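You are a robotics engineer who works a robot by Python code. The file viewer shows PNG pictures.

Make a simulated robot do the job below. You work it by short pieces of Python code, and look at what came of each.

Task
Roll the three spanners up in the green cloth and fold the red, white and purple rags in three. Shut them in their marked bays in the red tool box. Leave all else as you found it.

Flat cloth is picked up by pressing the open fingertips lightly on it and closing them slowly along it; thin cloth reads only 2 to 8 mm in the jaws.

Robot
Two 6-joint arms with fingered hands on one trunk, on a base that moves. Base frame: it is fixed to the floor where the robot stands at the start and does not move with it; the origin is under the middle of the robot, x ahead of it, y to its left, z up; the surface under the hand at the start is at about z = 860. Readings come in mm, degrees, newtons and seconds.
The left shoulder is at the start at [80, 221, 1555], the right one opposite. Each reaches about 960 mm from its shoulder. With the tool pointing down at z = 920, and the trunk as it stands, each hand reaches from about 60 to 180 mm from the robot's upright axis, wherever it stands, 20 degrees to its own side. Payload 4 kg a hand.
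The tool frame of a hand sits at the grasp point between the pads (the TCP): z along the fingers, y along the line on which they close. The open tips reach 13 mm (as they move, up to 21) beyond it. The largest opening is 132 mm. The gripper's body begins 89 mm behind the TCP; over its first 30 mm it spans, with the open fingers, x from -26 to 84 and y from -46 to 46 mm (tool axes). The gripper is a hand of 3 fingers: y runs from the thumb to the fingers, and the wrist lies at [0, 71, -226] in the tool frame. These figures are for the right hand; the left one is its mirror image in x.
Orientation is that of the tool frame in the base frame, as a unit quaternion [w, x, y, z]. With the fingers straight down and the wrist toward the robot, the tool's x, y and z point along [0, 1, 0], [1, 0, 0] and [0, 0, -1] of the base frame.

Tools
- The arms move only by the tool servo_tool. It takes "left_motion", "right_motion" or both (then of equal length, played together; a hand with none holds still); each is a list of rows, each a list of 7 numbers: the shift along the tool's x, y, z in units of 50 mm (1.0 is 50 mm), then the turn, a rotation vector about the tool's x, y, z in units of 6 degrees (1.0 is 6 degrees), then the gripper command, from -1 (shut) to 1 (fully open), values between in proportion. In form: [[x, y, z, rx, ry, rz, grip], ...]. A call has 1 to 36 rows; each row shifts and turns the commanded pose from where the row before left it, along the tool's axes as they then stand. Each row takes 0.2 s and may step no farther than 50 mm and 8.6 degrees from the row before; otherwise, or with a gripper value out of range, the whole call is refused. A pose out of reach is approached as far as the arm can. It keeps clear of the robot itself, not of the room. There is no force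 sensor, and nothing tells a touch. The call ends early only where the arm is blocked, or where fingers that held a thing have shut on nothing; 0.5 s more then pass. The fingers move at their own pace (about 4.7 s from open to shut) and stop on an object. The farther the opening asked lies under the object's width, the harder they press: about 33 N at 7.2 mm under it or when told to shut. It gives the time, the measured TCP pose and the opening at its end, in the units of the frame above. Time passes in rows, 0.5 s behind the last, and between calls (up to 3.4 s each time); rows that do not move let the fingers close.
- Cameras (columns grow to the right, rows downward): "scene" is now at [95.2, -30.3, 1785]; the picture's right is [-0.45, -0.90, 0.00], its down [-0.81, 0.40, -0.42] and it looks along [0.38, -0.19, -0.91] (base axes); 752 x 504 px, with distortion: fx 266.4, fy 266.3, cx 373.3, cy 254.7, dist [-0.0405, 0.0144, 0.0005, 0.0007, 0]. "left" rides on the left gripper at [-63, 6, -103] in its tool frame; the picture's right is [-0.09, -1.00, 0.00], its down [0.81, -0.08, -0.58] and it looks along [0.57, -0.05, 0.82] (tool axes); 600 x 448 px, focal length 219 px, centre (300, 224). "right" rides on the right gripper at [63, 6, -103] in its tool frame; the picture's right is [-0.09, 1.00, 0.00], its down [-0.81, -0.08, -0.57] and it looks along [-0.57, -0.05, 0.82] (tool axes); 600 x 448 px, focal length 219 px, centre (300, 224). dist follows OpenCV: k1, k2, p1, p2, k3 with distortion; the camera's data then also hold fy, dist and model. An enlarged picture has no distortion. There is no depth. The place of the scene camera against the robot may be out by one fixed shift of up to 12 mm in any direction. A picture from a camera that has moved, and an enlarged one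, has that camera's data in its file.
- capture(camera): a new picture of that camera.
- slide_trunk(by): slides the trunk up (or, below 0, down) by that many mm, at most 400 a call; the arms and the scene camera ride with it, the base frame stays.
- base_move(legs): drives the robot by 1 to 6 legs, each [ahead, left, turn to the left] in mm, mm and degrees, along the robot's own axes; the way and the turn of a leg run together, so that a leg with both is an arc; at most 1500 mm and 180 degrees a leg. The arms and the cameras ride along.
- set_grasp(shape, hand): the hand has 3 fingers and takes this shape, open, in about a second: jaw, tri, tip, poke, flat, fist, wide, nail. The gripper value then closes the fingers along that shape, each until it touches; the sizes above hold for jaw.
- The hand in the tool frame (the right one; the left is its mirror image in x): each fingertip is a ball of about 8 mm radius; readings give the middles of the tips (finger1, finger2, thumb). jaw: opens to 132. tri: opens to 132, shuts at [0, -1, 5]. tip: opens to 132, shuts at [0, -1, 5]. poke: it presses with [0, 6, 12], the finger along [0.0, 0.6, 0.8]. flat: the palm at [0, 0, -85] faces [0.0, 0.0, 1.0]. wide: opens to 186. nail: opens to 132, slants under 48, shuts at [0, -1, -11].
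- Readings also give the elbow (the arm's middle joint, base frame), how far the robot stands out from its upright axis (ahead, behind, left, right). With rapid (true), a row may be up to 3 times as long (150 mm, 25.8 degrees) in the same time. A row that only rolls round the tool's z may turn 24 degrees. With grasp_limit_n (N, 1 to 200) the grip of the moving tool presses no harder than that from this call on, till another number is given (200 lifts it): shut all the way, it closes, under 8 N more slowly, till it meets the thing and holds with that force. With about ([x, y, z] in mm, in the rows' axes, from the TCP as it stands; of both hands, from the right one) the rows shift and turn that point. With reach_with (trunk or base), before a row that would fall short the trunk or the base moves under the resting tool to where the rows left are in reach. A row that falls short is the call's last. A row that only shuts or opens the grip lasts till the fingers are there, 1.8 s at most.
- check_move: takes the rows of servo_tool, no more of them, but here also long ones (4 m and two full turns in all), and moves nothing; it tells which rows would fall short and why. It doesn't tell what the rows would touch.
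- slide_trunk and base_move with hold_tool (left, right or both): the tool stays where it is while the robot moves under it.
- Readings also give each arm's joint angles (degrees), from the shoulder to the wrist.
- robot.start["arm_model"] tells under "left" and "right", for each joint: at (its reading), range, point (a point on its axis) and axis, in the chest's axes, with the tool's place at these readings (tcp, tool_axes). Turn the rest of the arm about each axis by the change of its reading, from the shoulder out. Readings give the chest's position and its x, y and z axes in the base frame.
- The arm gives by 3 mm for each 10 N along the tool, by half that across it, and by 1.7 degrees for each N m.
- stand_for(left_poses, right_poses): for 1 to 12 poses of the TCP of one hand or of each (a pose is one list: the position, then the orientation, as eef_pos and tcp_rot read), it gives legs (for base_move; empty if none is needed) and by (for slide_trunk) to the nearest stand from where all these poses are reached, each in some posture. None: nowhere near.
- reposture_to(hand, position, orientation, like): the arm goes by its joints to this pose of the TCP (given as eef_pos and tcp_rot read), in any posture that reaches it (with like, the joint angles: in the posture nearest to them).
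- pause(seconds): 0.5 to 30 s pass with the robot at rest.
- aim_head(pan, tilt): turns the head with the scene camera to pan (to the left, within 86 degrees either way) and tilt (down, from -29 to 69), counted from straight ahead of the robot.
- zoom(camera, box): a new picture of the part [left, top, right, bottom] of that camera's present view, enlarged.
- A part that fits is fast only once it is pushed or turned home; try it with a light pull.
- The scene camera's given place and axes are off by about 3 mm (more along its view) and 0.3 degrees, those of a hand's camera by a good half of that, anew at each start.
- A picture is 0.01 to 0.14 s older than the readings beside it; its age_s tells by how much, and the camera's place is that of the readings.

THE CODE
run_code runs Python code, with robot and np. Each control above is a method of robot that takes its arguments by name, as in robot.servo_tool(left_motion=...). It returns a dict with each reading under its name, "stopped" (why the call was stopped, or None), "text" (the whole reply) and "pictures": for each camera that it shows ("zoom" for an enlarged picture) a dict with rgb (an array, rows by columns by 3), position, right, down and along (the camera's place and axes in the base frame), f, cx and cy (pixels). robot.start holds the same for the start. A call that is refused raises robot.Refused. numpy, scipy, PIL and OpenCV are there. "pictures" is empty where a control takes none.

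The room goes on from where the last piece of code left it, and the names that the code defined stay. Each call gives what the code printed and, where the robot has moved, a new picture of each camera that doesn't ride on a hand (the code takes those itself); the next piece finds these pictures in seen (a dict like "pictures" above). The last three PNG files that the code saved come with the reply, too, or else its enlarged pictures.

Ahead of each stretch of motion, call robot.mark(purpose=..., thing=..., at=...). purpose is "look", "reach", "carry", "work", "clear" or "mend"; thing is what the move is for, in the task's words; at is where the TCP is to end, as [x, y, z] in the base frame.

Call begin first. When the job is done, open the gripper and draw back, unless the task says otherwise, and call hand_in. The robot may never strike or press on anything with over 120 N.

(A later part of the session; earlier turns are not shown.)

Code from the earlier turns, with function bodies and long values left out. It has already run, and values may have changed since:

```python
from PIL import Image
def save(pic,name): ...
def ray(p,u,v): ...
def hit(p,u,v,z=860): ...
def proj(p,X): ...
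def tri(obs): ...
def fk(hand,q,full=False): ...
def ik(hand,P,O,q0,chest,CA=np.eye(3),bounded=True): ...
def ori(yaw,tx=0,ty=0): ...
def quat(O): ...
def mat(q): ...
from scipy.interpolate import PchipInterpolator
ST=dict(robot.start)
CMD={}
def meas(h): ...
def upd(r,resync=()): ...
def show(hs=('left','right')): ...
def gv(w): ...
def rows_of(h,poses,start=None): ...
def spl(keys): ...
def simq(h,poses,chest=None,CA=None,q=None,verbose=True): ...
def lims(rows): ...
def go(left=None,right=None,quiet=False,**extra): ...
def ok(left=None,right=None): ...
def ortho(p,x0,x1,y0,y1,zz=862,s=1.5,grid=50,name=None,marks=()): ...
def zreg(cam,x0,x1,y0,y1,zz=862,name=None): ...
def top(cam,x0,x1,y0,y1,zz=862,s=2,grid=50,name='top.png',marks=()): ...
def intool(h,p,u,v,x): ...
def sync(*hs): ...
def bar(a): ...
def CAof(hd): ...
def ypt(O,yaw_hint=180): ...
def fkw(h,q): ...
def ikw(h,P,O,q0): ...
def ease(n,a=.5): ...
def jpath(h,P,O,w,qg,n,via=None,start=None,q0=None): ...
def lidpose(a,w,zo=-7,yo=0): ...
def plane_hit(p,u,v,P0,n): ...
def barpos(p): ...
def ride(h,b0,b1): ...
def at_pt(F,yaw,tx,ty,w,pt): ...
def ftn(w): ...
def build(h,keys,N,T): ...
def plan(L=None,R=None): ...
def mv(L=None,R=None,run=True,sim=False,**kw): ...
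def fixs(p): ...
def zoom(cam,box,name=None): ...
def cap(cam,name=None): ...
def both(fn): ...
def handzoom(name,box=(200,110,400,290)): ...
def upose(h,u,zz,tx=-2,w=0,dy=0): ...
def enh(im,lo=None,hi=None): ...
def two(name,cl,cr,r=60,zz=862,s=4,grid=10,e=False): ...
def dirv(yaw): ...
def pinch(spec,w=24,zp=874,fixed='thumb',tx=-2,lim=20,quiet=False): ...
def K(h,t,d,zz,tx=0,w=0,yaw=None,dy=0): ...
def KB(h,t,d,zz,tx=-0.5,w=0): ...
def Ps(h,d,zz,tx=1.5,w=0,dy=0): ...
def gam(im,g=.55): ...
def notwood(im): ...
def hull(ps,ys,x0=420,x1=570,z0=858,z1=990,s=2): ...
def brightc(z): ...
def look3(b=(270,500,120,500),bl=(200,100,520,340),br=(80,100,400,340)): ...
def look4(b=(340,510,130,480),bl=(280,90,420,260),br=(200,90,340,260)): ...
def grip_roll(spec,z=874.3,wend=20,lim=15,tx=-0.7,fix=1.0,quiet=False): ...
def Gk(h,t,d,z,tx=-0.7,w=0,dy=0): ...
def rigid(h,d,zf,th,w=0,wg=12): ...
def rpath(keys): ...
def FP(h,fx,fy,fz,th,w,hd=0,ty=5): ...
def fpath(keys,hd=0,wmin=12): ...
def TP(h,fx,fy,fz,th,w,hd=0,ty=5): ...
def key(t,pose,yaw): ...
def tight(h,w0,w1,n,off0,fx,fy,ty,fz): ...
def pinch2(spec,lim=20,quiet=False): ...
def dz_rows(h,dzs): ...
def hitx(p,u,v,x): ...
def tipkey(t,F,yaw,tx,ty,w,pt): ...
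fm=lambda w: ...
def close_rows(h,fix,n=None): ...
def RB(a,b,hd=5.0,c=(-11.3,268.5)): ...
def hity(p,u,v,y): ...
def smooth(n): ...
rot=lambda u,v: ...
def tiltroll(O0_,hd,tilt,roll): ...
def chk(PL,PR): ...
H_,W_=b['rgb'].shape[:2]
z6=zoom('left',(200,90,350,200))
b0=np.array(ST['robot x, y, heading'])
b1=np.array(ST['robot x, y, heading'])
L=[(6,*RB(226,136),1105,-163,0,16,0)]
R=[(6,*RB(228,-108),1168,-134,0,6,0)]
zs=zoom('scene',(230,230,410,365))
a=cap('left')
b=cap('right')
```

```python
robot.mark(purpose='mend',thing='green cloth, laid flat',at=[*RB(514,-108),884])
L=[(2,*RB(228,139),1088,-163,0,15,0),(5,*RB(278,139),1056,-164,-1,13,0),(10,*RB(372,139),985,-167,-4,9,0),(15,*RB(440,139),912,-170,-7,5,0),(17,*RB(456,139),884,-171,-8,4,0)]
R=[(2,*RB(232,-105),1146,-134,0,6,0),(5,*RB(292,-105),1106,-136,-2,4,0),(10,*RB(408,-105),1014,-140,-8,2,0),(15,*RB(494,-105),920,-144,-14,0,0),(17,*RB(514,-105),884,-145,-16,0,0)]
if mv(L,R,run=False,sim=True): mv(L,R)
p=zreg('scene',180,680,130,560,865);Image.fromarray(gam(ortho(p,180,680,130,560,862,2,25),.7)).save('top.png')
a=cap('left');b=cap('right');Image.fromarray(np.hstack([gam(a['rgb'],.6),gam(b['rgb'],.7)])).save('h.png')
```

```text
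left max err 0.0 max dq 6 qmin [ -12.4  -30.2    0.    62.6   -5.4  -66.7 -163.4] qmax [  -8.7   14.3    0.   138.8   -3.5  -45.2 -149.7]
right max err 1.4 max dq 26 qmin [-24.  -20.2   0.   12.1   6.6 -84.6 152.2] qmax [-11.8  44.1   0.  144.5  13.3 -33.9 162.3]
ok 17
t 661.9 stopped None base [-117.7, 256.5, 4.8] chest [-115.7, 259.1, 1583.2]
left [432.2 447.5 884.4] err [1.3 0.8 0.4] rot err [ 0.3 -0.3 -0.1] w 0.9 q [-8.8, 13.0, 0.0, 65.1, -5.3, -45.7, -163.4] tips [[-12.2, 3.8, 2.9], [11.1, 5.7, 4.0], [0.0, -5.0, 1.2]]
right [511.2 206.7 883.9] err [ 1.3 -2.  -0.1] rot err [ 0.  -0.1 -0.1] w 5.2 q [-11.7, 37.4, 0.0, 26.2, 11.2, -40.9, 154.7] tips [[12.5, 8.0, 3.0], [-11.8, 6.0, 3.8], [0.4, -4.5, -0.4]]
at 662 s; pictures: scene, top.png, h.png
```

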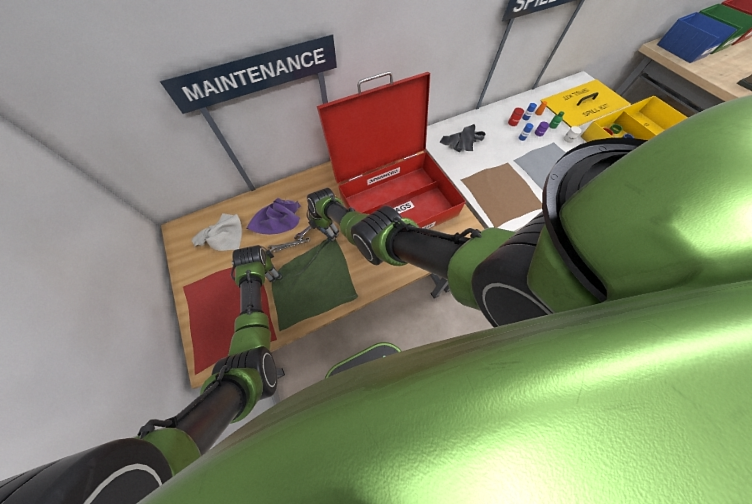

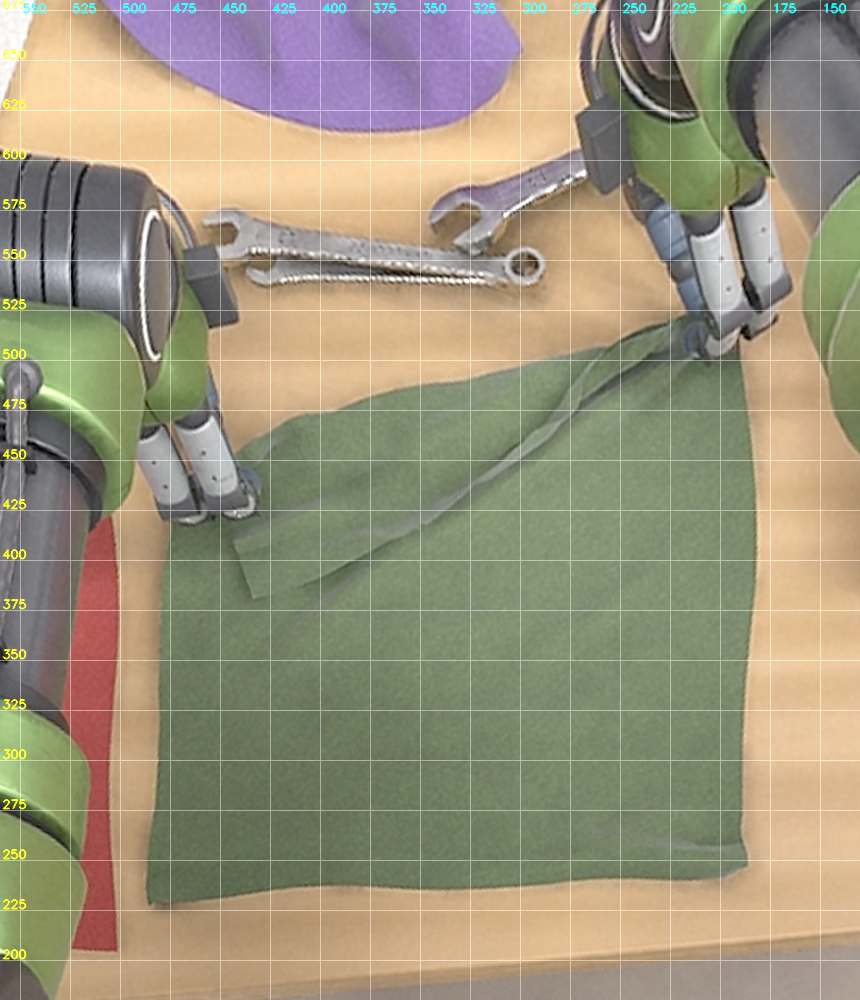

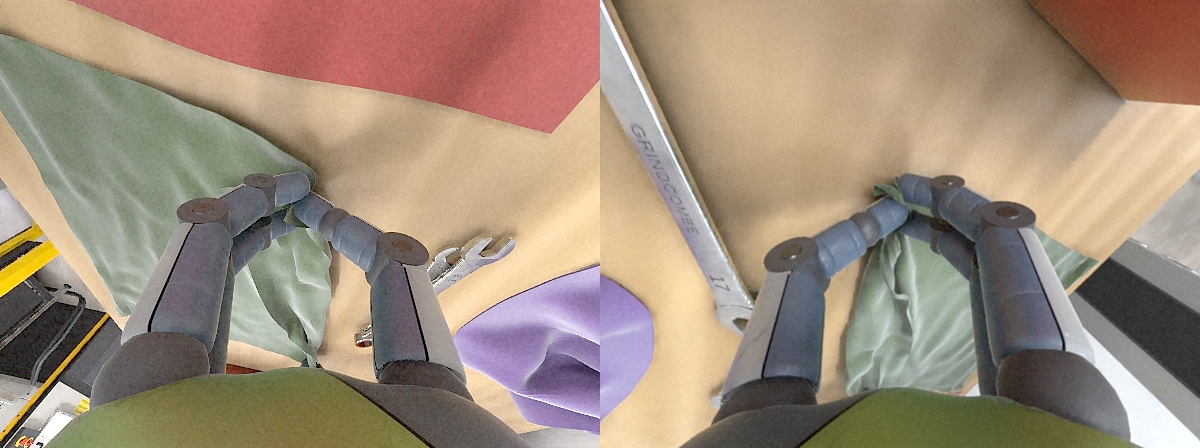

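```python
robot.mark(purpose='clear',thing='green cloth',at=[435,428,905])
L=[(3,434,447,884,-171,-6,4,18),(5,436,446,892,-169,0,3,34),(8,*tipkey(0,[402,417,893],-163,14,0,50,fm(50))[1:])]
if mv(L,None,run=False,sim=True): mv(L,None)
b_=(350,540,330,510);p=zreg('left',*b_,864);i1=gam(ortho(p,*b_,864,4,10),.7)
p=zreg('scene',*b_,864);i2=gam(ortho(p,*b_,864,4,10),.7)
Image.fromarray(np.hstack([i1,i2])).save('o.png')
```

```text
left max err 0.0 max dq 14 qmin [ -19.4    3.1    0.    63.6  -43.6  -45.2 -163.3] qmax [  -8.7   13.7    0.    75.7   -5.1  -37.3 -123.3]
ok 8
t 664.8 stopped None base [-117.7, 256.5, 4.8] chest [-116.0, 258.9, 1583.2]
left [432.8 426.  906.3] err [ 1.1 -0.1  0.4] rot err [ 0.1 -0.1 -0.2] w 48.6 q [-19.4, 2.5, 0.0, 76.7, -43.4, -37.8, -123.7] tips [[-12.5, 32.7, 5.7], [12.5, 33.1, 4.9], [0.4, -33.6, 4.0]]
at 665 s; pictures: scene, o.png
```

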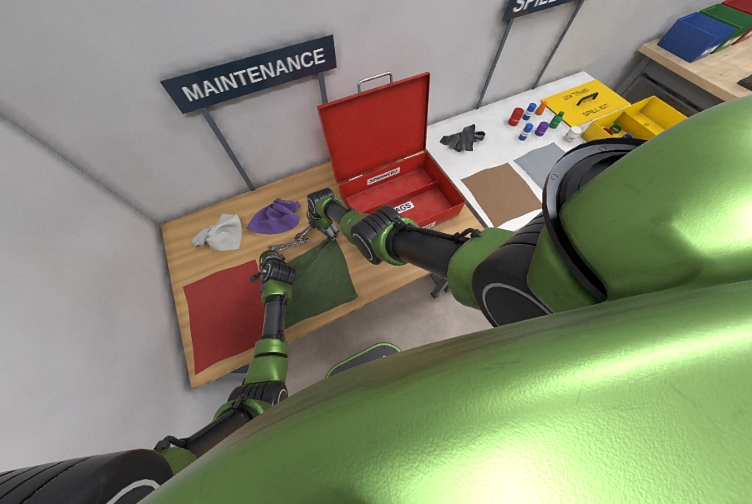

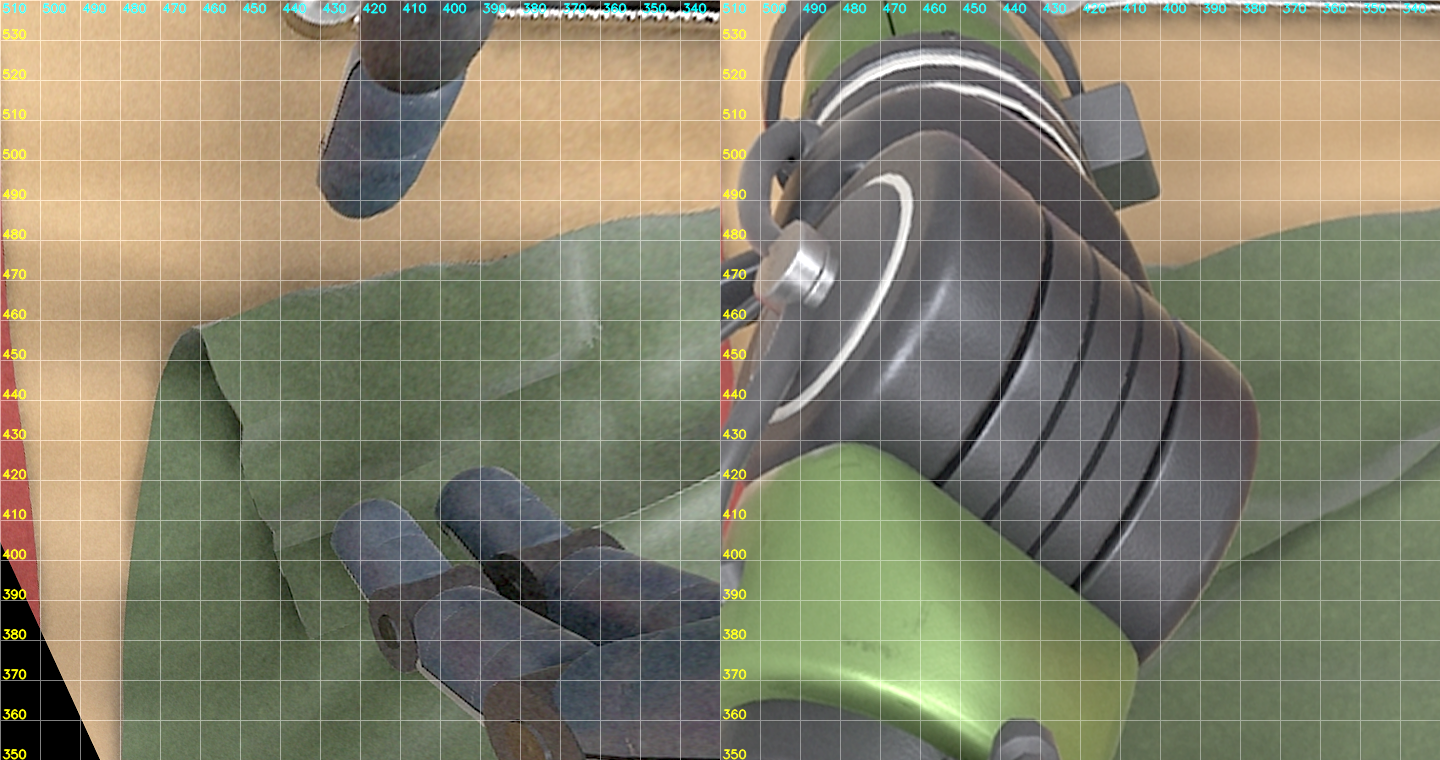

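```python
robot.mark(purpose='mend',thing='green cloth, far-left corner stroked open',at=[550,455,882])
w=50
L=[tipkey(2,[396,412,876],-164,13,0,w,fm(w)),tipkey(3,[395.5,412.5,869.2],-164,13,0,w,fm(w)),tipkey(5,[408,416,869.2],-164,13,0,w,fm(w)),tipkey(15,[520,447,869.0],-166,13,0,w,fm(w))]
if mv(L,None,run=False,sim=True): mv(L,None)
b_=(380,580,300,510);p=zreg('left',*b_,864);i1=gam(ortho(p,*b_,864,3.5,10),.7);Image.fromarray(i1).save('o.png')
p=zreg('scene',180,680,130,560,865);Image.fromarray(gam(ortho(p,180,680,130,560,862,2,25),.7)).save('top.png')
```

```text
left max err 0.0 max dq 7 qmin [ -19.8    3.4    0.    36.4  -53.1  -36.8 -122.9] qmax [ -11.9   27.6    0.    74.   -43.6  -20.9 -115.9]
ok 15
t 668.3 stopped None base [-117.7, 256.5, 4.8] chest [-115.4, 258.9, 1583.2]
left [551.7 454.3 882.5] err [ 1.3 -0.3  1.1] rot err [ 0.1  0.3 -0. ] w 49.0 q [-11.9, 26.4, 0.0, 39.3, -49.5, -22.0, -119.7] tips [[-12.3, 33.0, 4.8], [12.5, 33.1, 4.9], [0.4, -33.6, 4.0]]
at 668 s; pictures: scene, o.png, top.png
```

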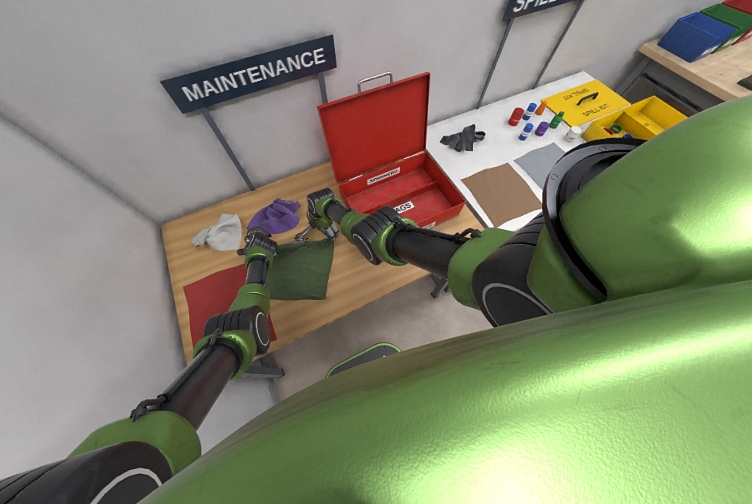

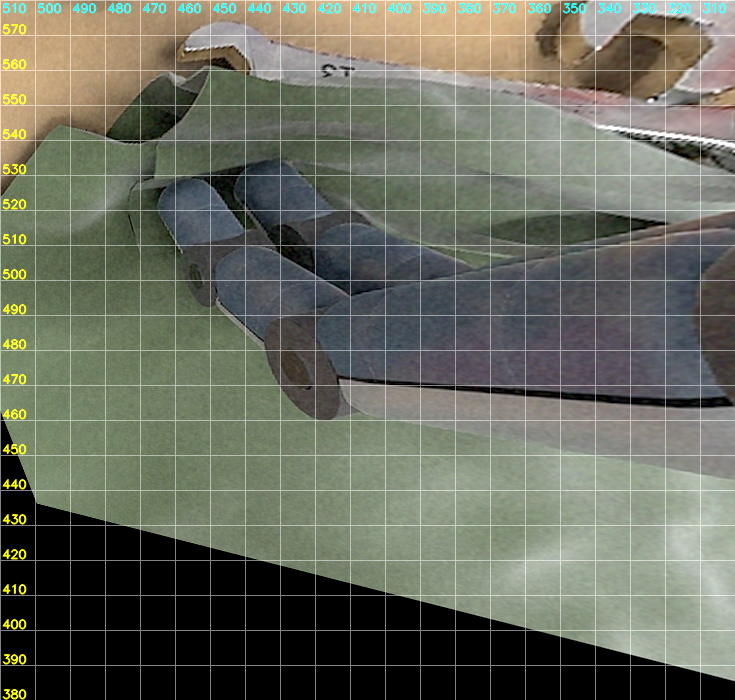

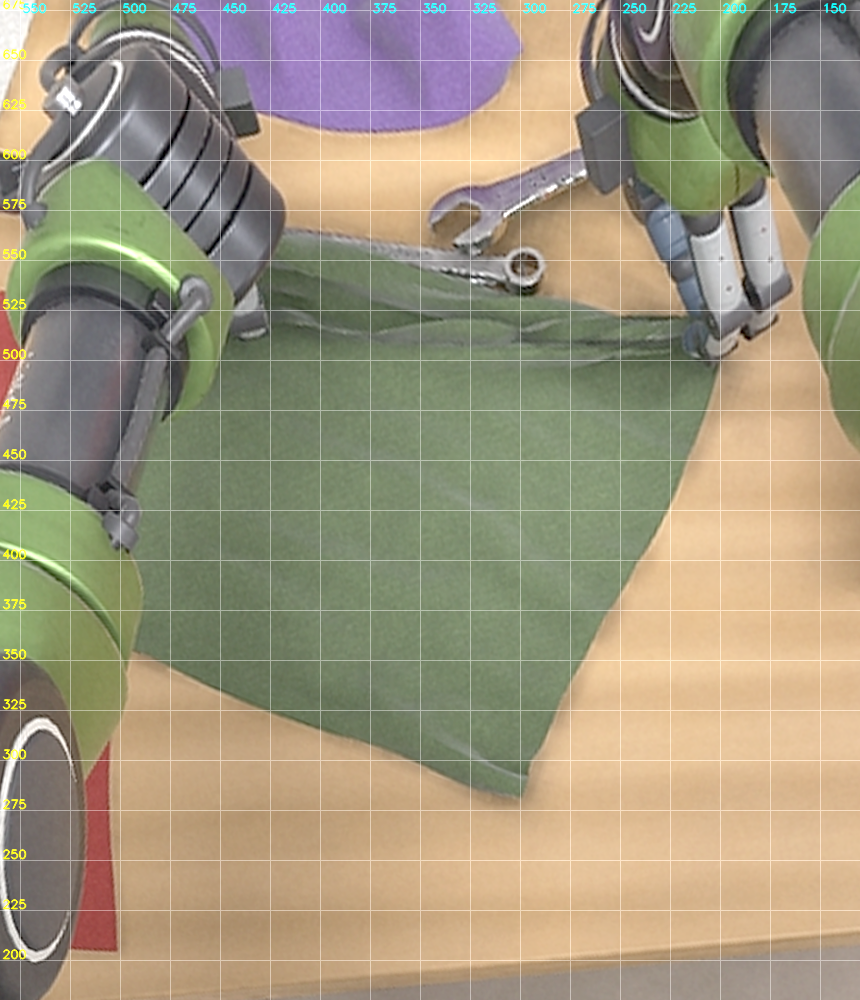

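```python
robot.mark(purpose='mend',thing='green cloth, drawn back to its place',at=[280,212,882])
L=[tipkey(2,[514,446,895],-166,13,0,w,fm(w)),tipkey(7,[340,335,900],-172,11,0,w,fm(w)),tipkey(9,[310,316,877],-174,10,0,w,fm(w)),tipkey(10,[308,315,867.6],-174,10,0,w,fm(w)),
   tipkey(12,[298,300,867.6],-171,10,0,w,fm(w)),tipkey(17,[262,245,867.6],-160,10,0,w,fm(w)),tipkey(21,[248,206,867.6],-150,10,0,w,fm(w))]
Pr=CMD['right'][0]
R=[(11,*Pr,-145,-16,0,0),(21,499,203,882,-145,-16,0,0)]
if mv(L,R,run=False,sim=True): mv(L,R)
p=zreg('scene',180,680,130,560,865);Image.fromarray(gam(ortho(p,180,680,130,560,862,2,25),.7)).save('top.png')
a=cap('left');b=cap('right');Image.fromarray(np.hstack([gam(a['rgb'],.6),gam(b['rgb'],.7)])).save('h.png')
```

```text
left max err 0.0 max dq 8 qmin [ -57.8   -3.2    0.    44.1  -52.3  -74.8 -132.6] qmax [-12.   24.7   0.   83.4 -36.9 -24.2 -82.6]
right max err 0.0 max dq 7 qmin [-11.8  34.6   0.   19.5  10.9 -42.8 153.8] qmax [-11.6  40.6   0.   30.6  12.  -37.8 155. ]
ok 24
t 673.7 stopped None base [-117.7, 256.5, 4.8] chest [-116.7, 258.2, 1583.2]
left [276.4 221.6 881. ] err [ 0.8 -0.4  2.7] rot err [ 0.1 -0.1 -0.3] w 49.0 q [-58.0, 5.9, 0.0, 69.6, -52.0, -75.2, -83.2] tips [[-11.5, 32.8, 6.0], [12.2, 34.4, 4.8], [0.4, -33.6, 4.0]]
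right [500.2 200.6 881.9] err [ 1.2 -2.4 -0.1] rot err [ 0.  -0.1 -0.1] w 5.2 q [-11.5, 33.2, 0.0, 33.4, 10.7, -44.0, 155.3] tips [[12.4, 7.2, 4.5], [-11.8, 6.0, 3.8], [0.4, -4.5, -0.4]]
at 674 s; pictures: scene, top.png, h.png
```

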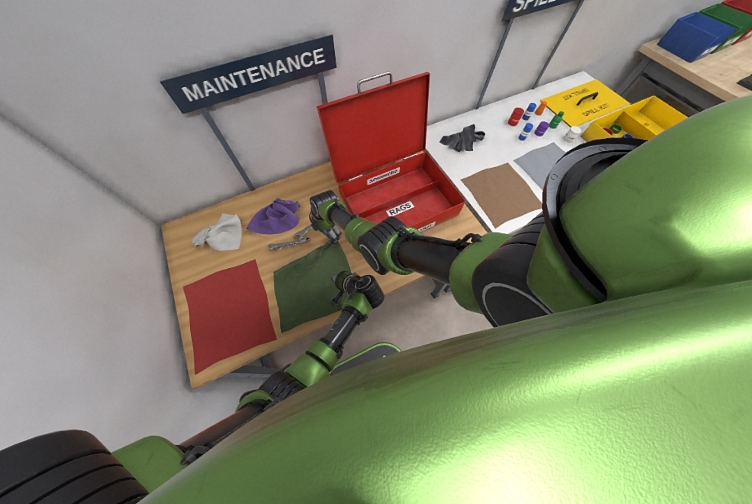

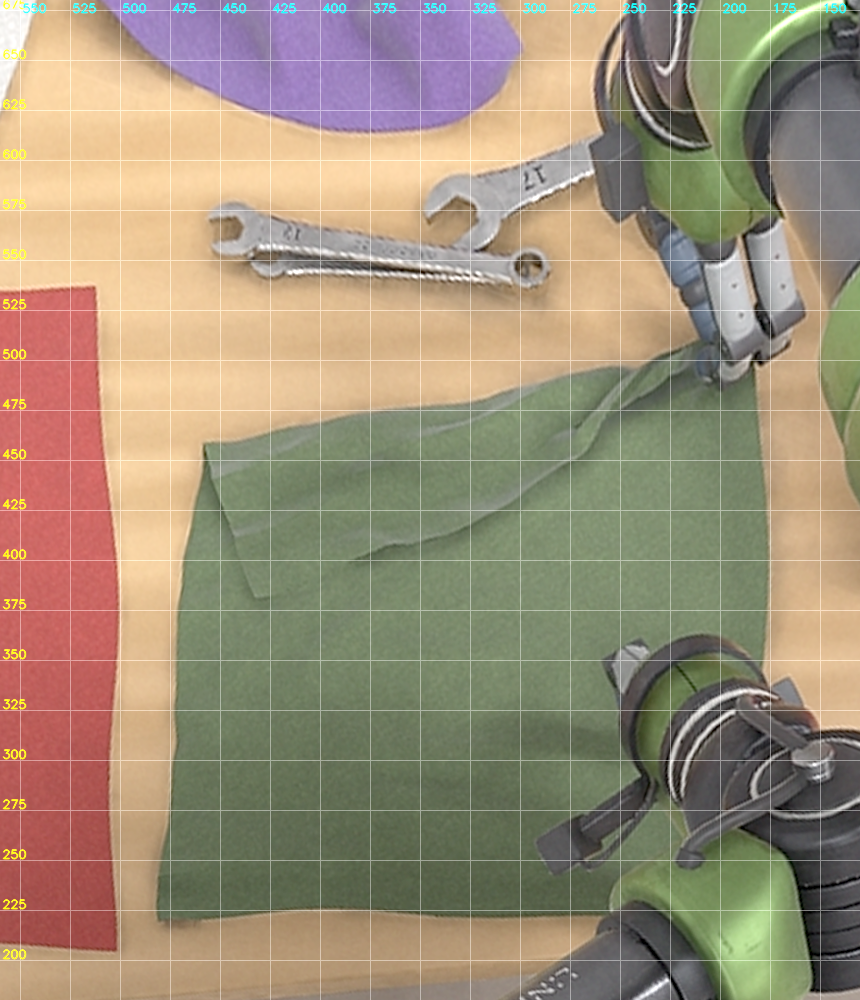

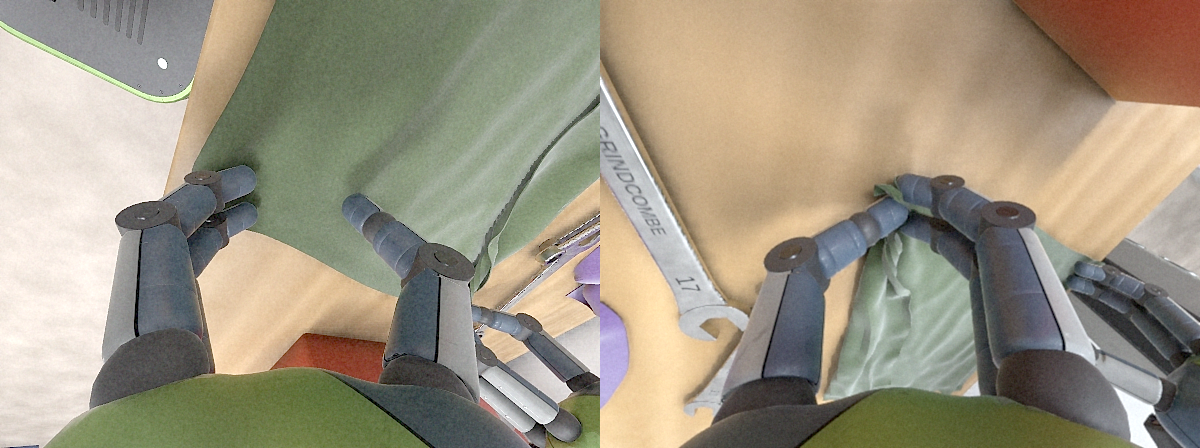

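```python
robot.mark(purpose='mend',thing='green cloth, far-left corner spread open',at=[438,432,873])
w0=11;F=np.array([365.5,418.])
L=[tipkey(2,[252,214,895],-152,8,0,44,fm(44)),tipkey(8,[350,395,900],-166,2,0,w0,fm(w0)),tipkey(10,[*F,880],-168,0.5,0,w0,fm(w0))]
if mv(L,None,run=False,sim=True): mv(L,None,quiet=True)
b_=(340,440,380,480);p=zreg('left',*b_,864);Image.fromarray(gam(ortho(p,*b_,864,6,10),.7)).save('o.png')
P,O=meas('left');print([P+O@np.array(t) for t in ST['left_fingertips']],ST['left_grip_width'])
```

```text
left max err 0.0 max dq 10 qmin [ -56.9   -2.5    0.    73.2  -50.3  -75.6 -144.4] qmax [-17.2   5.    0.   85.  -22.6 -43.9 -86.9]
ok 10
[array([363.5, 429.9, 879.1]), array([369.1, 406.4, 879.9]), array([394. , 423.7, 882.7])] 9.5
at 677 s; pictures: scene, o.png
```

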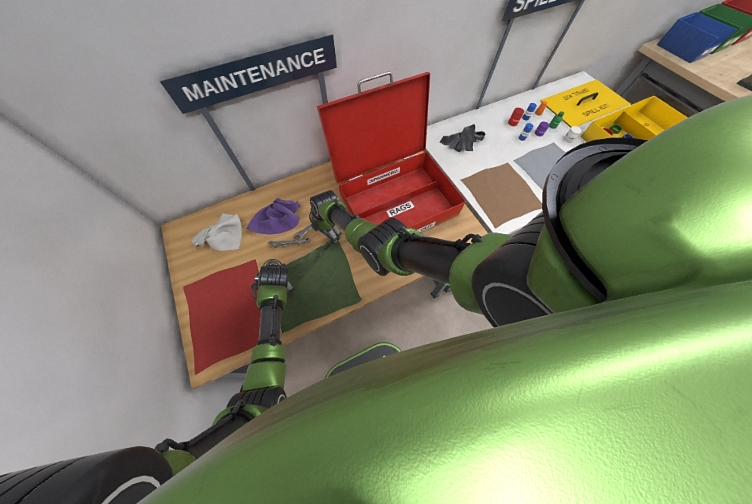

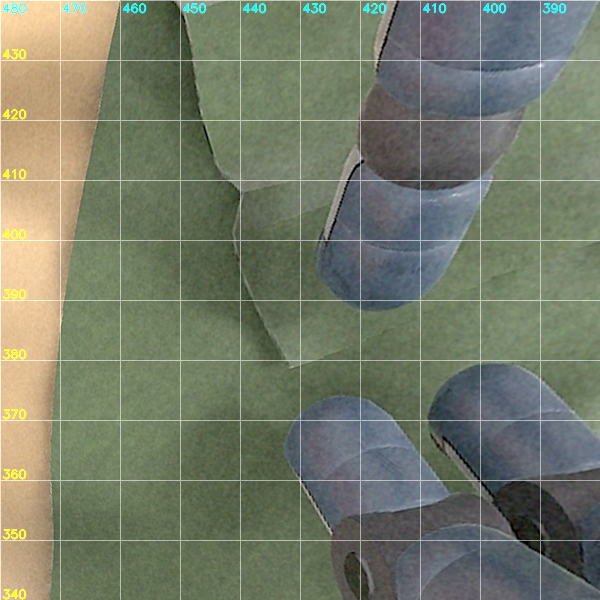

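```python
def spread_rows(F,yaw,w0,w1,fz,dzt,step=5.0,ty=0):
    """fingers stay at F (height fz); the thumb, dzt lower in the tool's tilt, travels outward"""
    out=[]
    for w_ in np.linspace(w0,w1,int(np.ceil((w1-w0)/step))+1):
        tx=np.degrees(np.arcsin(dzt/(w_+17)));O=ori(yaw,tx,ty)
        out.append((np.array([*F,fz])-O@np.array(fm(w_)),O,w_))
    return out
rows=spread_rows(F,-168,11,131,867.4,-0.6)
pre=[(rows[0][0]+[0,0,d],rows[0][1],11) for d in(6,1.5)]
PL=pre+rows+[rows[-1]]
if ok(PL): go(PL,grasp_limit_n=30)
b_=(340,560,300,500);p=zreg('left',*b_,864);Image.fromarray(gam(ortho(p,*b_,864,3.5,10),.7)).save('o.png')
p=zreg('scene',180,680,130,560,865);Image.fromarray(gam(ortho(p,180,680,130,560,862,2,25),.7)).save('top.png')
```

```text
t 686.6 stopped None base [-117.7, 256.5, 4.8] chest [-116.0, 258.8, 1583.2]
left [439.4 433.8 873.9] err [1.7 0.5 1.8] rot err [ 0.1 -0.4  0. ] w 131.1 q [-13.9, 11.2, 0.0, 64.3, -21.3, -39.2, -146.9] tips [[-12.0, 72.9, 5.0], [12.0, 73.8, 5.0], [0.1, -75.9, 3.5]]
at 687 s; pictures: scene, o.png, top.png
```

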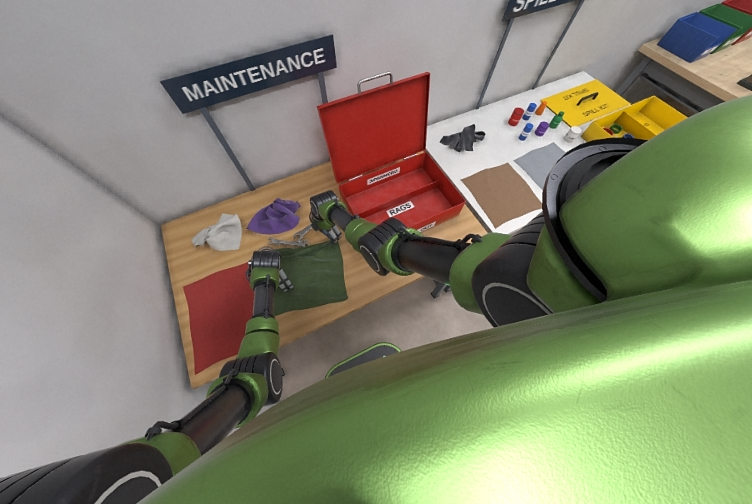

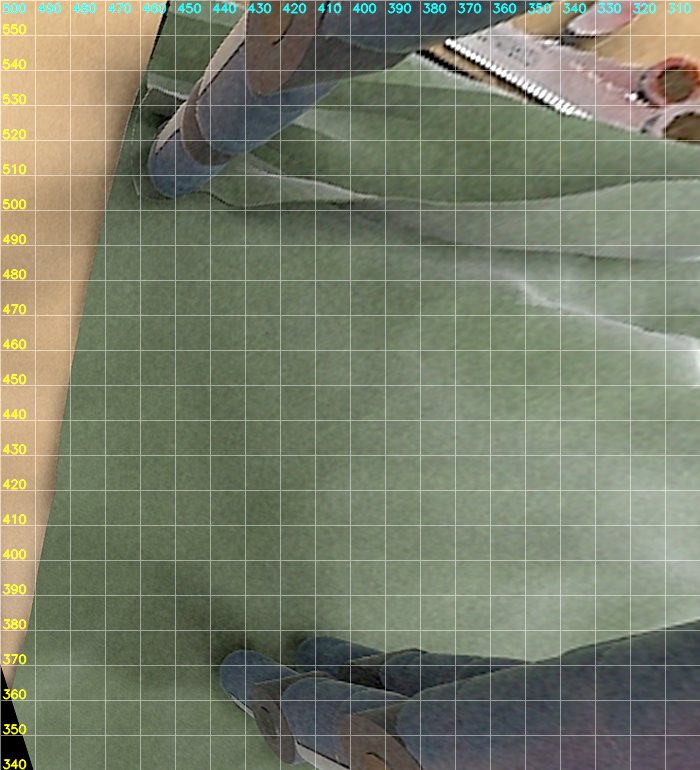

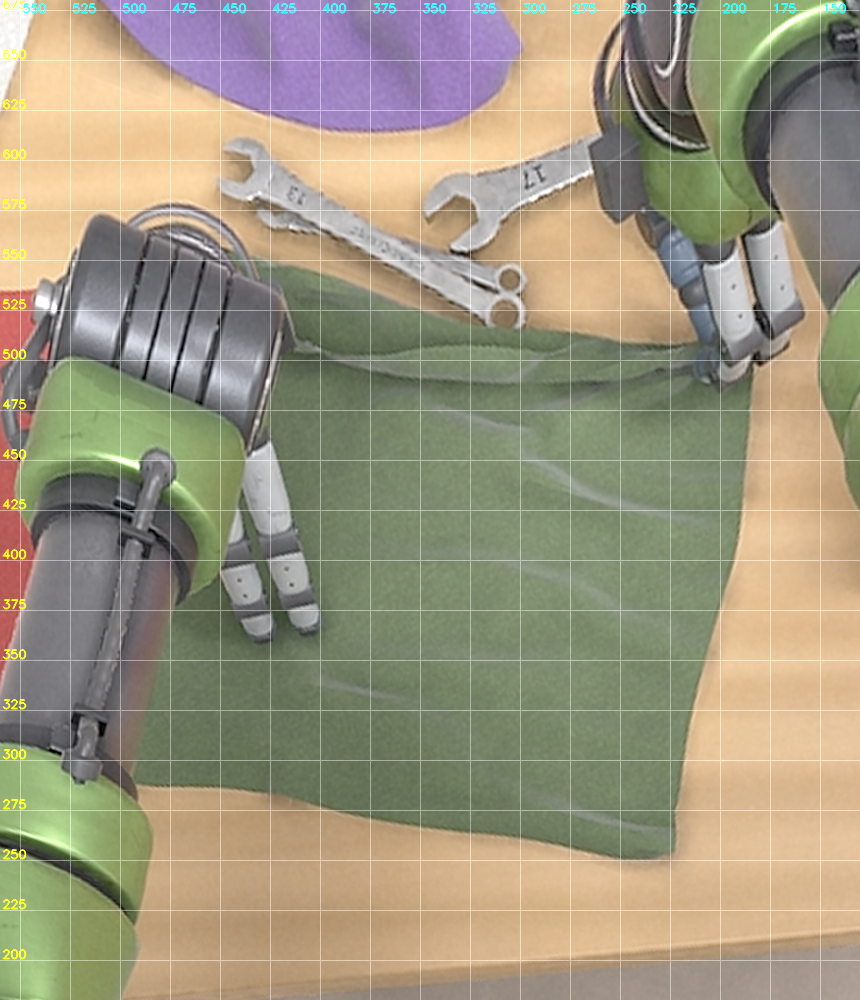

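```python
P,O=CMD['left'];T=P+O@np.array([0,-(131/2+8.6),3.7]);print(T)
def thumb_pose(T,tz,fz,w_,yaw=-168,ty=0):
    tx=np.degrees(np.arcsin((tz-fz-1.3)/(w_+17)));O=ori(yaw,tx,ty)
    return (np.array([T[0],T[1],tz])-O@np.array([0,-(w_/2+8.6),3.7]),O,w_)
PL=[thumb_pose(T,868.8,873,131),thumb_pose(T,869.3,878,126)]
PL+=[thumb_pose(T,869.3,878-4*max(0,(70-w_)/50),w_) for w_ in np.linspace(120.5,22,19)]
PL+=[thumb_pose(T,869.3,870,22),thumb_pose(T,869.2,866.2,22)]
PL+=[thumb_pose(T,869.2,866.2,w_) for w_ in np.linspace(27,104,16)]
PL+=[PL[-1]]
if ok(PL[:23]): go(PL[:23],quiet=True);go(PL[23:])
b_=(340,560,300,500);p=zreg('left',*b_,864);Image.fromarray(gam(ortho(p,*b_,864,3.5,10),.7)).save('o.png')
p=zreg('scene',180,680,130,560,865);Image.fromarray(gam(ortho(p,180,680,130,560,862,2,25),.7)).save('top.png')
```

```text
[510.2 448.8 868.1]
t 696.1 stopped None base [-117.7, 256.5, 4.8] chest [-116.2, 258.7, 1583.3]
left [451.8 435.8 874.5] err [ 0.9 -0.3  2.5] rot err [-0.1  0.1  0.1] w 105.9 q [-13.4, 13.1, 0.0, 61.8, -21.6, -38.0, -146.8] tips [[-12.1, 60.8, 5.1], [11.5, 62.9, 5.0], [0.5, -61.3, 3.7]]
at 696 s; pictures: scene, o.png, top.png
```

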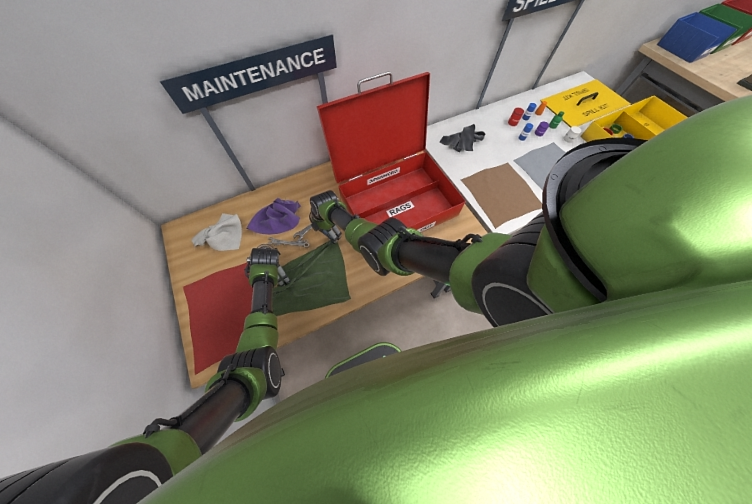

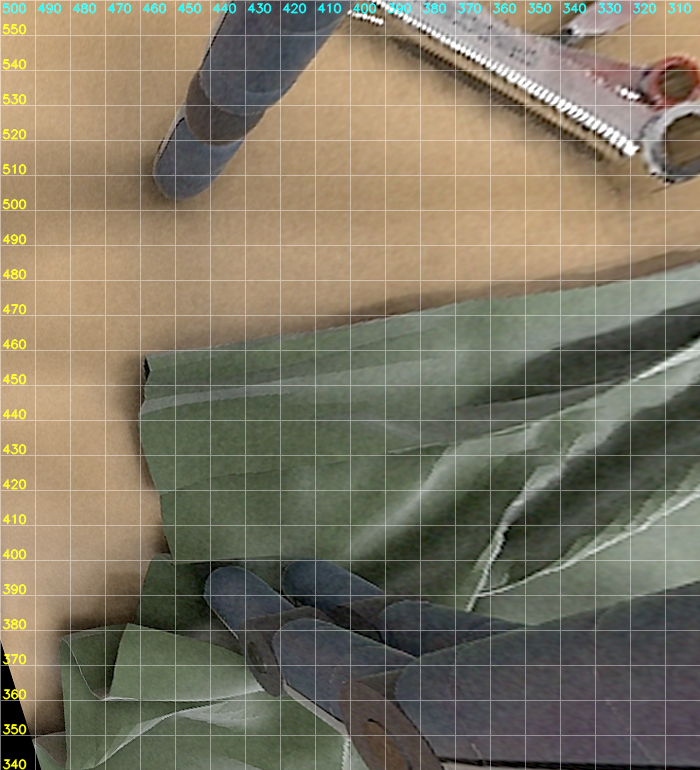

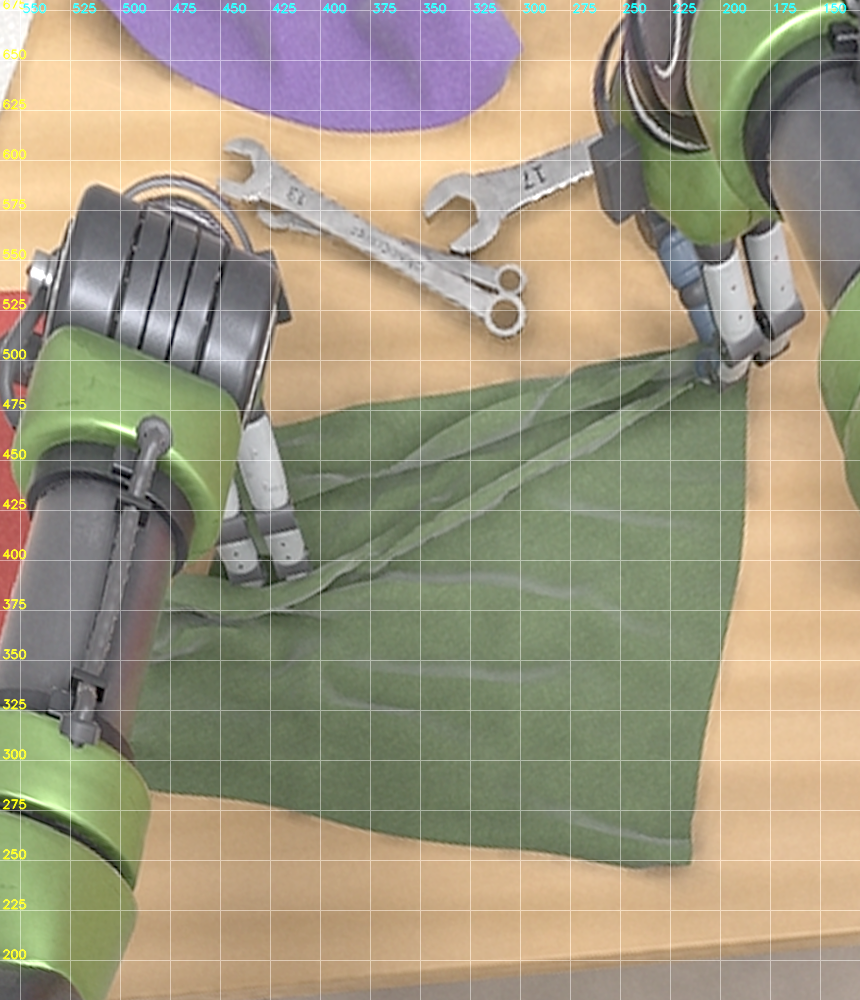

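```python
robot.mark(purpose='clear',thing='green cloth',at=[495,203,915])
L=[(2,452,436,892,-168,0,0,100),(5,430,440,915,-170,0,0,85)]
R=[(3,501,203,882,-145,-14,0,22),(5,499,203,912,-140,-8,0,28)]
if mv(L,R,run=False): mv(L,R,quiet=True)
robot.mark(purpose='reach',thing='green cloth, near corners',at=[262,238,900])
N=19
KR=PchipInterpolator([0,6,13,19],np.array([[*CMD['right'][0],-140,-8,0,28],[420,215,915,-40,-8,0,28],[330,225,915,100,-6,0,28],[262,238,900,176,-1,0,28]],float),axis=0)
PR=[(v[:3],ori(*v[3:6]),v[6]) for v in KR(np.arange(1,N+1))]
PL=plan([(12,305,465,915,-177,0,-2,32),(19,300,465,900,-179,-1,-3,28)],None)['left']
simq('right',PR,verbose=False);simq('left',PL,verbose=False);print(lims(rows_of('right',PR)));print(chk(PL,PR))
```

```text
ok 5
right max err 0.0 max dq 21 qmin [ -37.1  -12.1    0.    57.2  -35.7 -114.  -122.3] qmax [ -9.5  21.7   0.   94.6  32.4 -56.1 129.6]
left max err 0.0 max dq 3 qmin [ -12.7  -12.2    0.    78.9  -15.2  -46.9 -168.6] qmax [ -11.3    5.2    0.    96.9  -10.2  -44.5 -156.3]
(np.float64(13.5), np.float64(21.58))
every row is in reach
left fingertips at the last pose, as now bent (base frame): [[251.0, 477.0, 895.0], [251.0, 453.0, 894.0], [352.0, 467.0, 895.0]]
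right fingertips at the last pose, as now bent (base frame): [[240.0, 227.0, 895.0], [242.0, 251.0, 895.0], [286.0, 236.0, 895.0]]
at 698 s; pictures: scene
```

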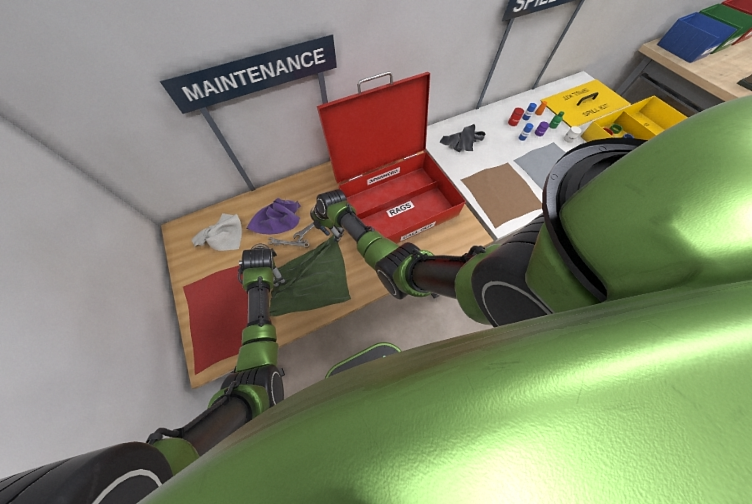

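```python
go(PL,PR,rapid=True)
p=zreg('scene',180,680,130,560,865);Image.fromarray(gam(ortho(p,180,680,130,560,862,2,25),.7)).save('top.png')
two('o.png',(300,490),(262,235),r=65,s=4.5)
```

```text
t 703.0 stopped None base [-117.7, 256.5, 4.8] chest [-118.5, 258.8, 1583.2]
left [300.5 465.5 900.1] err [0.5 0.5 0.1] rot err [-0.1 -0.4 -0. ] w 28.3 q [-11.4, -12.1, 0.0, 94.6, -10.0, -44.0, -168.9] tips [[-12.6, 21.9, 5.2], [12.6, 21.6, 5.9], [-0.2, -23.5, 4.2]]
right [263.  237.6 899.8] err [ 1.  -0.4 -0.2] rot err [-0.1  0.1 -0.5] w 28.4 q [-37.4, -12.0, 0.0, 94.6, -32.9, -58.3, -121.5] tips [[11.3, 22.2, 4.5], [-12.1, 22.4, 5.5], [0.1, -23.0, 4.2]]
at 703 s; pictures: scene, top.png, o.png
```

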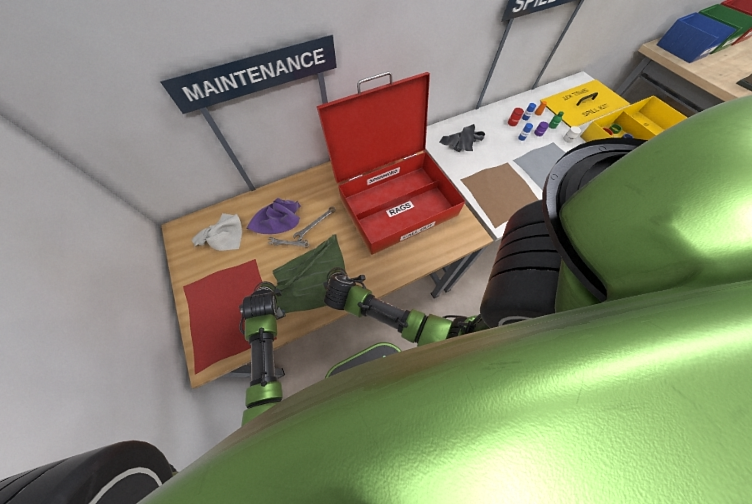

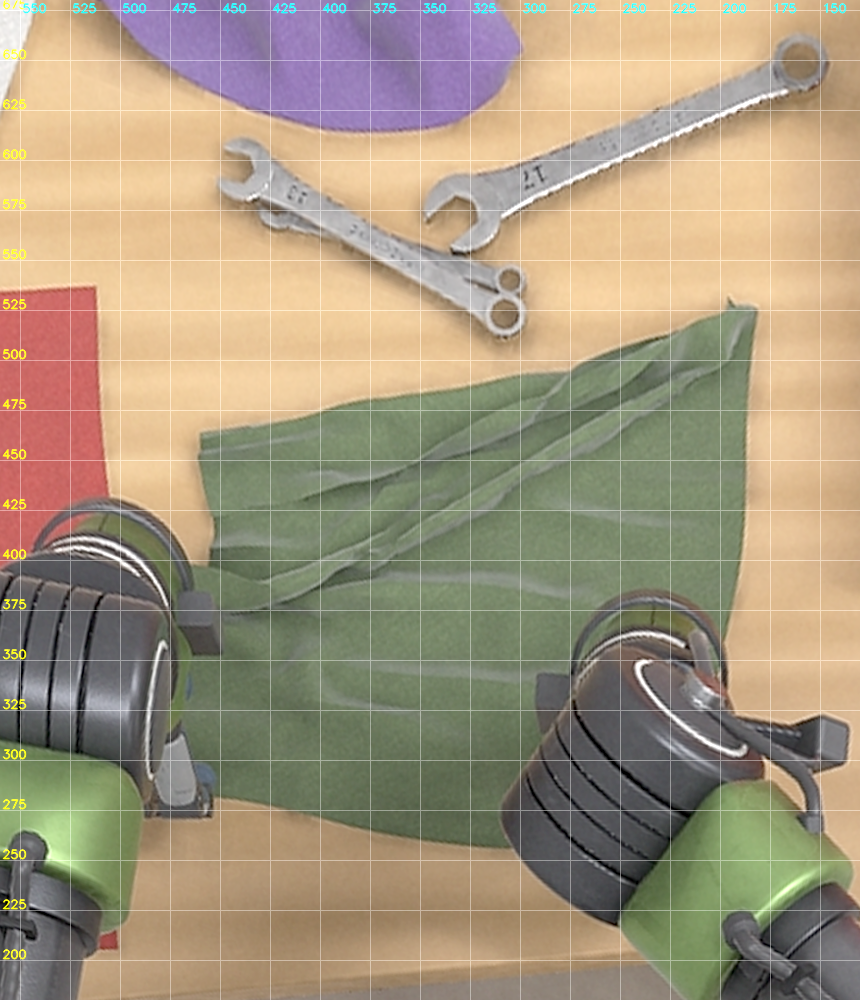

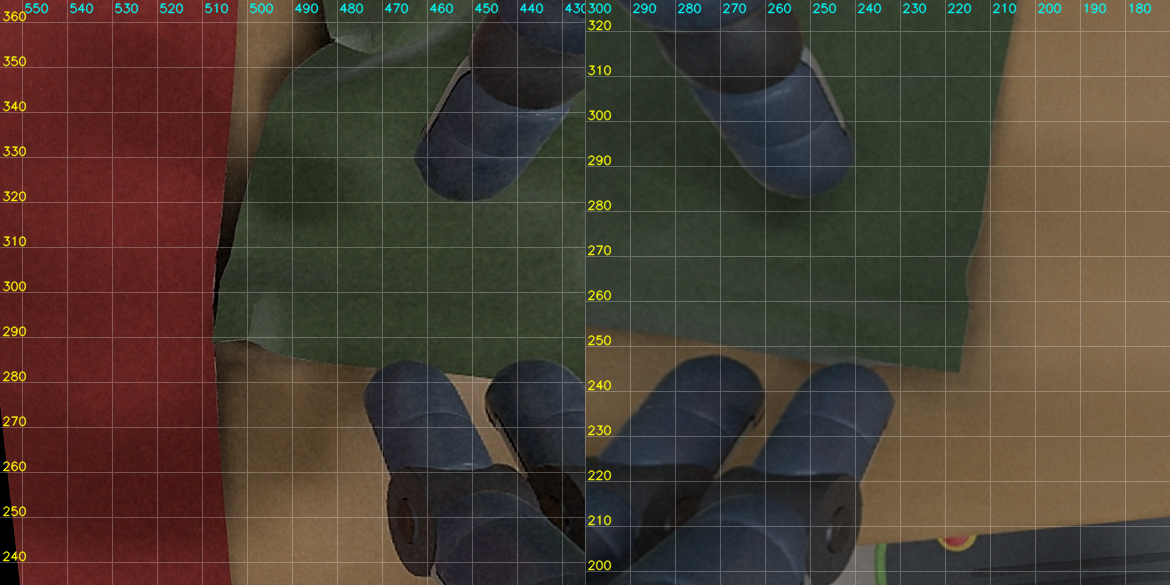

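```python
robot.mark(purpose='reach',thing='green cloth, near corners',at=[318,480,872])
r=pinch2({'left':dict(x=305,y=479.5,yaw=-178,tx=-1,ty=-1.5,w=30,z=872.0,fix=1),'right':dict(x=267,y=240.5,yaw=175,tx=-1,w=30,z=872.2,fix=1)},lim=20)
handzoom('h.png',(200,110,400,260))
```

```text
t 705.7 stopped None base [-117.7, 256.5, 4.8] chest [-118.7, 258.9, 1583.3]
left [319.6 480.3 872.7] err [0.8 0.3 0.7] rot err [-0.1  0.  -0.2] w 9.1 q [-7.4, -8.1, 0.0, 86.3, -5.9, -39.5, -173.1] tips [[-11.7, 7.0, 2.9], [12.5, 7.1, 2.7], [-0.1, -5.1, -0.1]]
right [282.1 239.  871.8] err [ 1.4 -0.3 -0.4] rot err [-0.1  0.1  0.1] w 7.2 q [-35.2, -8.5, 0.0, 86.5, -33.9, -53.6, -120.3] tips [[12.1, 5.8, 3.7], [-11.9, 6.1, 2.2], [0.3, -5.5, -0.2]]
at 706 s; pictures: scene, h.png
```

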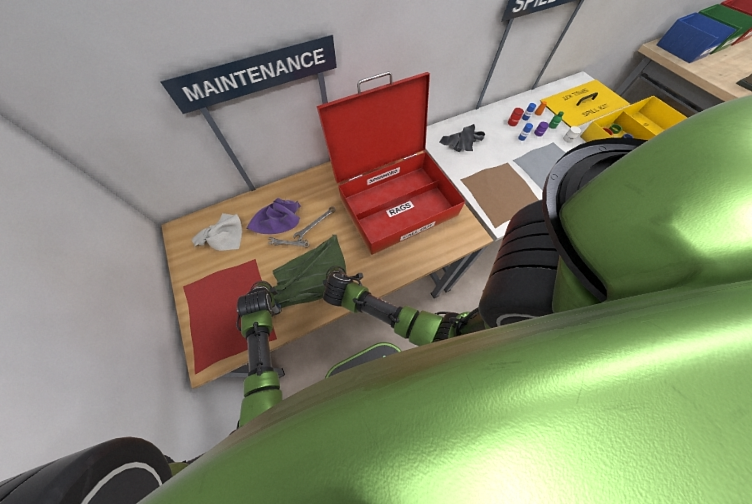

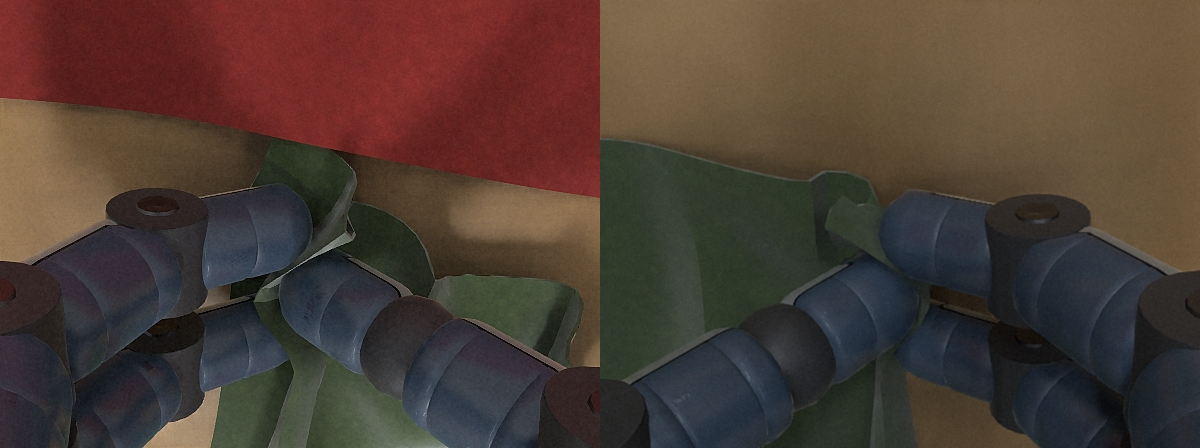

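```python
robot.mark(purpose='mend',thing='green cloth, hung out',at=[*RB(525,143),1190])
L=[(2,320,478,892,-176,-1,-1,0),(6,*RB(385,160),1010,-175,2,0,0),(11,*RB(480,146),1140,-175,8,0,0),(15,*RB(525,143),1190,-175,12,0,0)]
R=[(2,284,238,892,176,-1,0,0),(6,*RB(365,-81),1010,180,2,0,0),(11,*RB(475,-96),1140,184,8,0,0),(15,*RB(525,-100),1190,185,12,0,0)]
if mv(L,R,run=False,sim=True): mv(L,R)
```

```text
left max err 0.0 max dq 5 qmin [ -10.5   -8.5    0.    87.    -8.3  -73.  -171.3] qmax [  -7.8   16.6    0.   109.9   -7.3  -40.7 -168.2]
right max err 0.0 max dq 7 qmin [ -34.7   -9.1    0.    87.7  -32.7  -73.3 -166.7] qmax [ -15.3   17.9    0.   108.4  -12.5  -54.  -122.1]
ok 15
t 709.3 stopped None base [-117.7, 256.5, 4.8] chest [-115.7, 259.1, 1583.2]
left [ 499.7  457.  1189.3] err [ 0.5  0.3 -0.7] rot err [-0.   0.1 -0.2] w 6.4 q [-10.0, 15.9, 0.0, 108.9, -8.1, -73.3, -171.6] tips [[-11.7, 7.0, 2.9], [12.5, 7.1, 2.7], [-0.1, -5.1, -0.1]]
right [ 521.9  213.4 1189.2] err [ 1.5 -1.2 -0.8] rot err [-0.1  0.1 -0.1] w 6.8 q [-15.5, 17.3, 0.0, 106.8, -12.9, -73.4, -166.6] tips [[12.1, 5.8, 3.7], [-11.9, 6.1, 2.2], [0.3, -5.5, -0.2]]
at 709 s; pictures: scene
```

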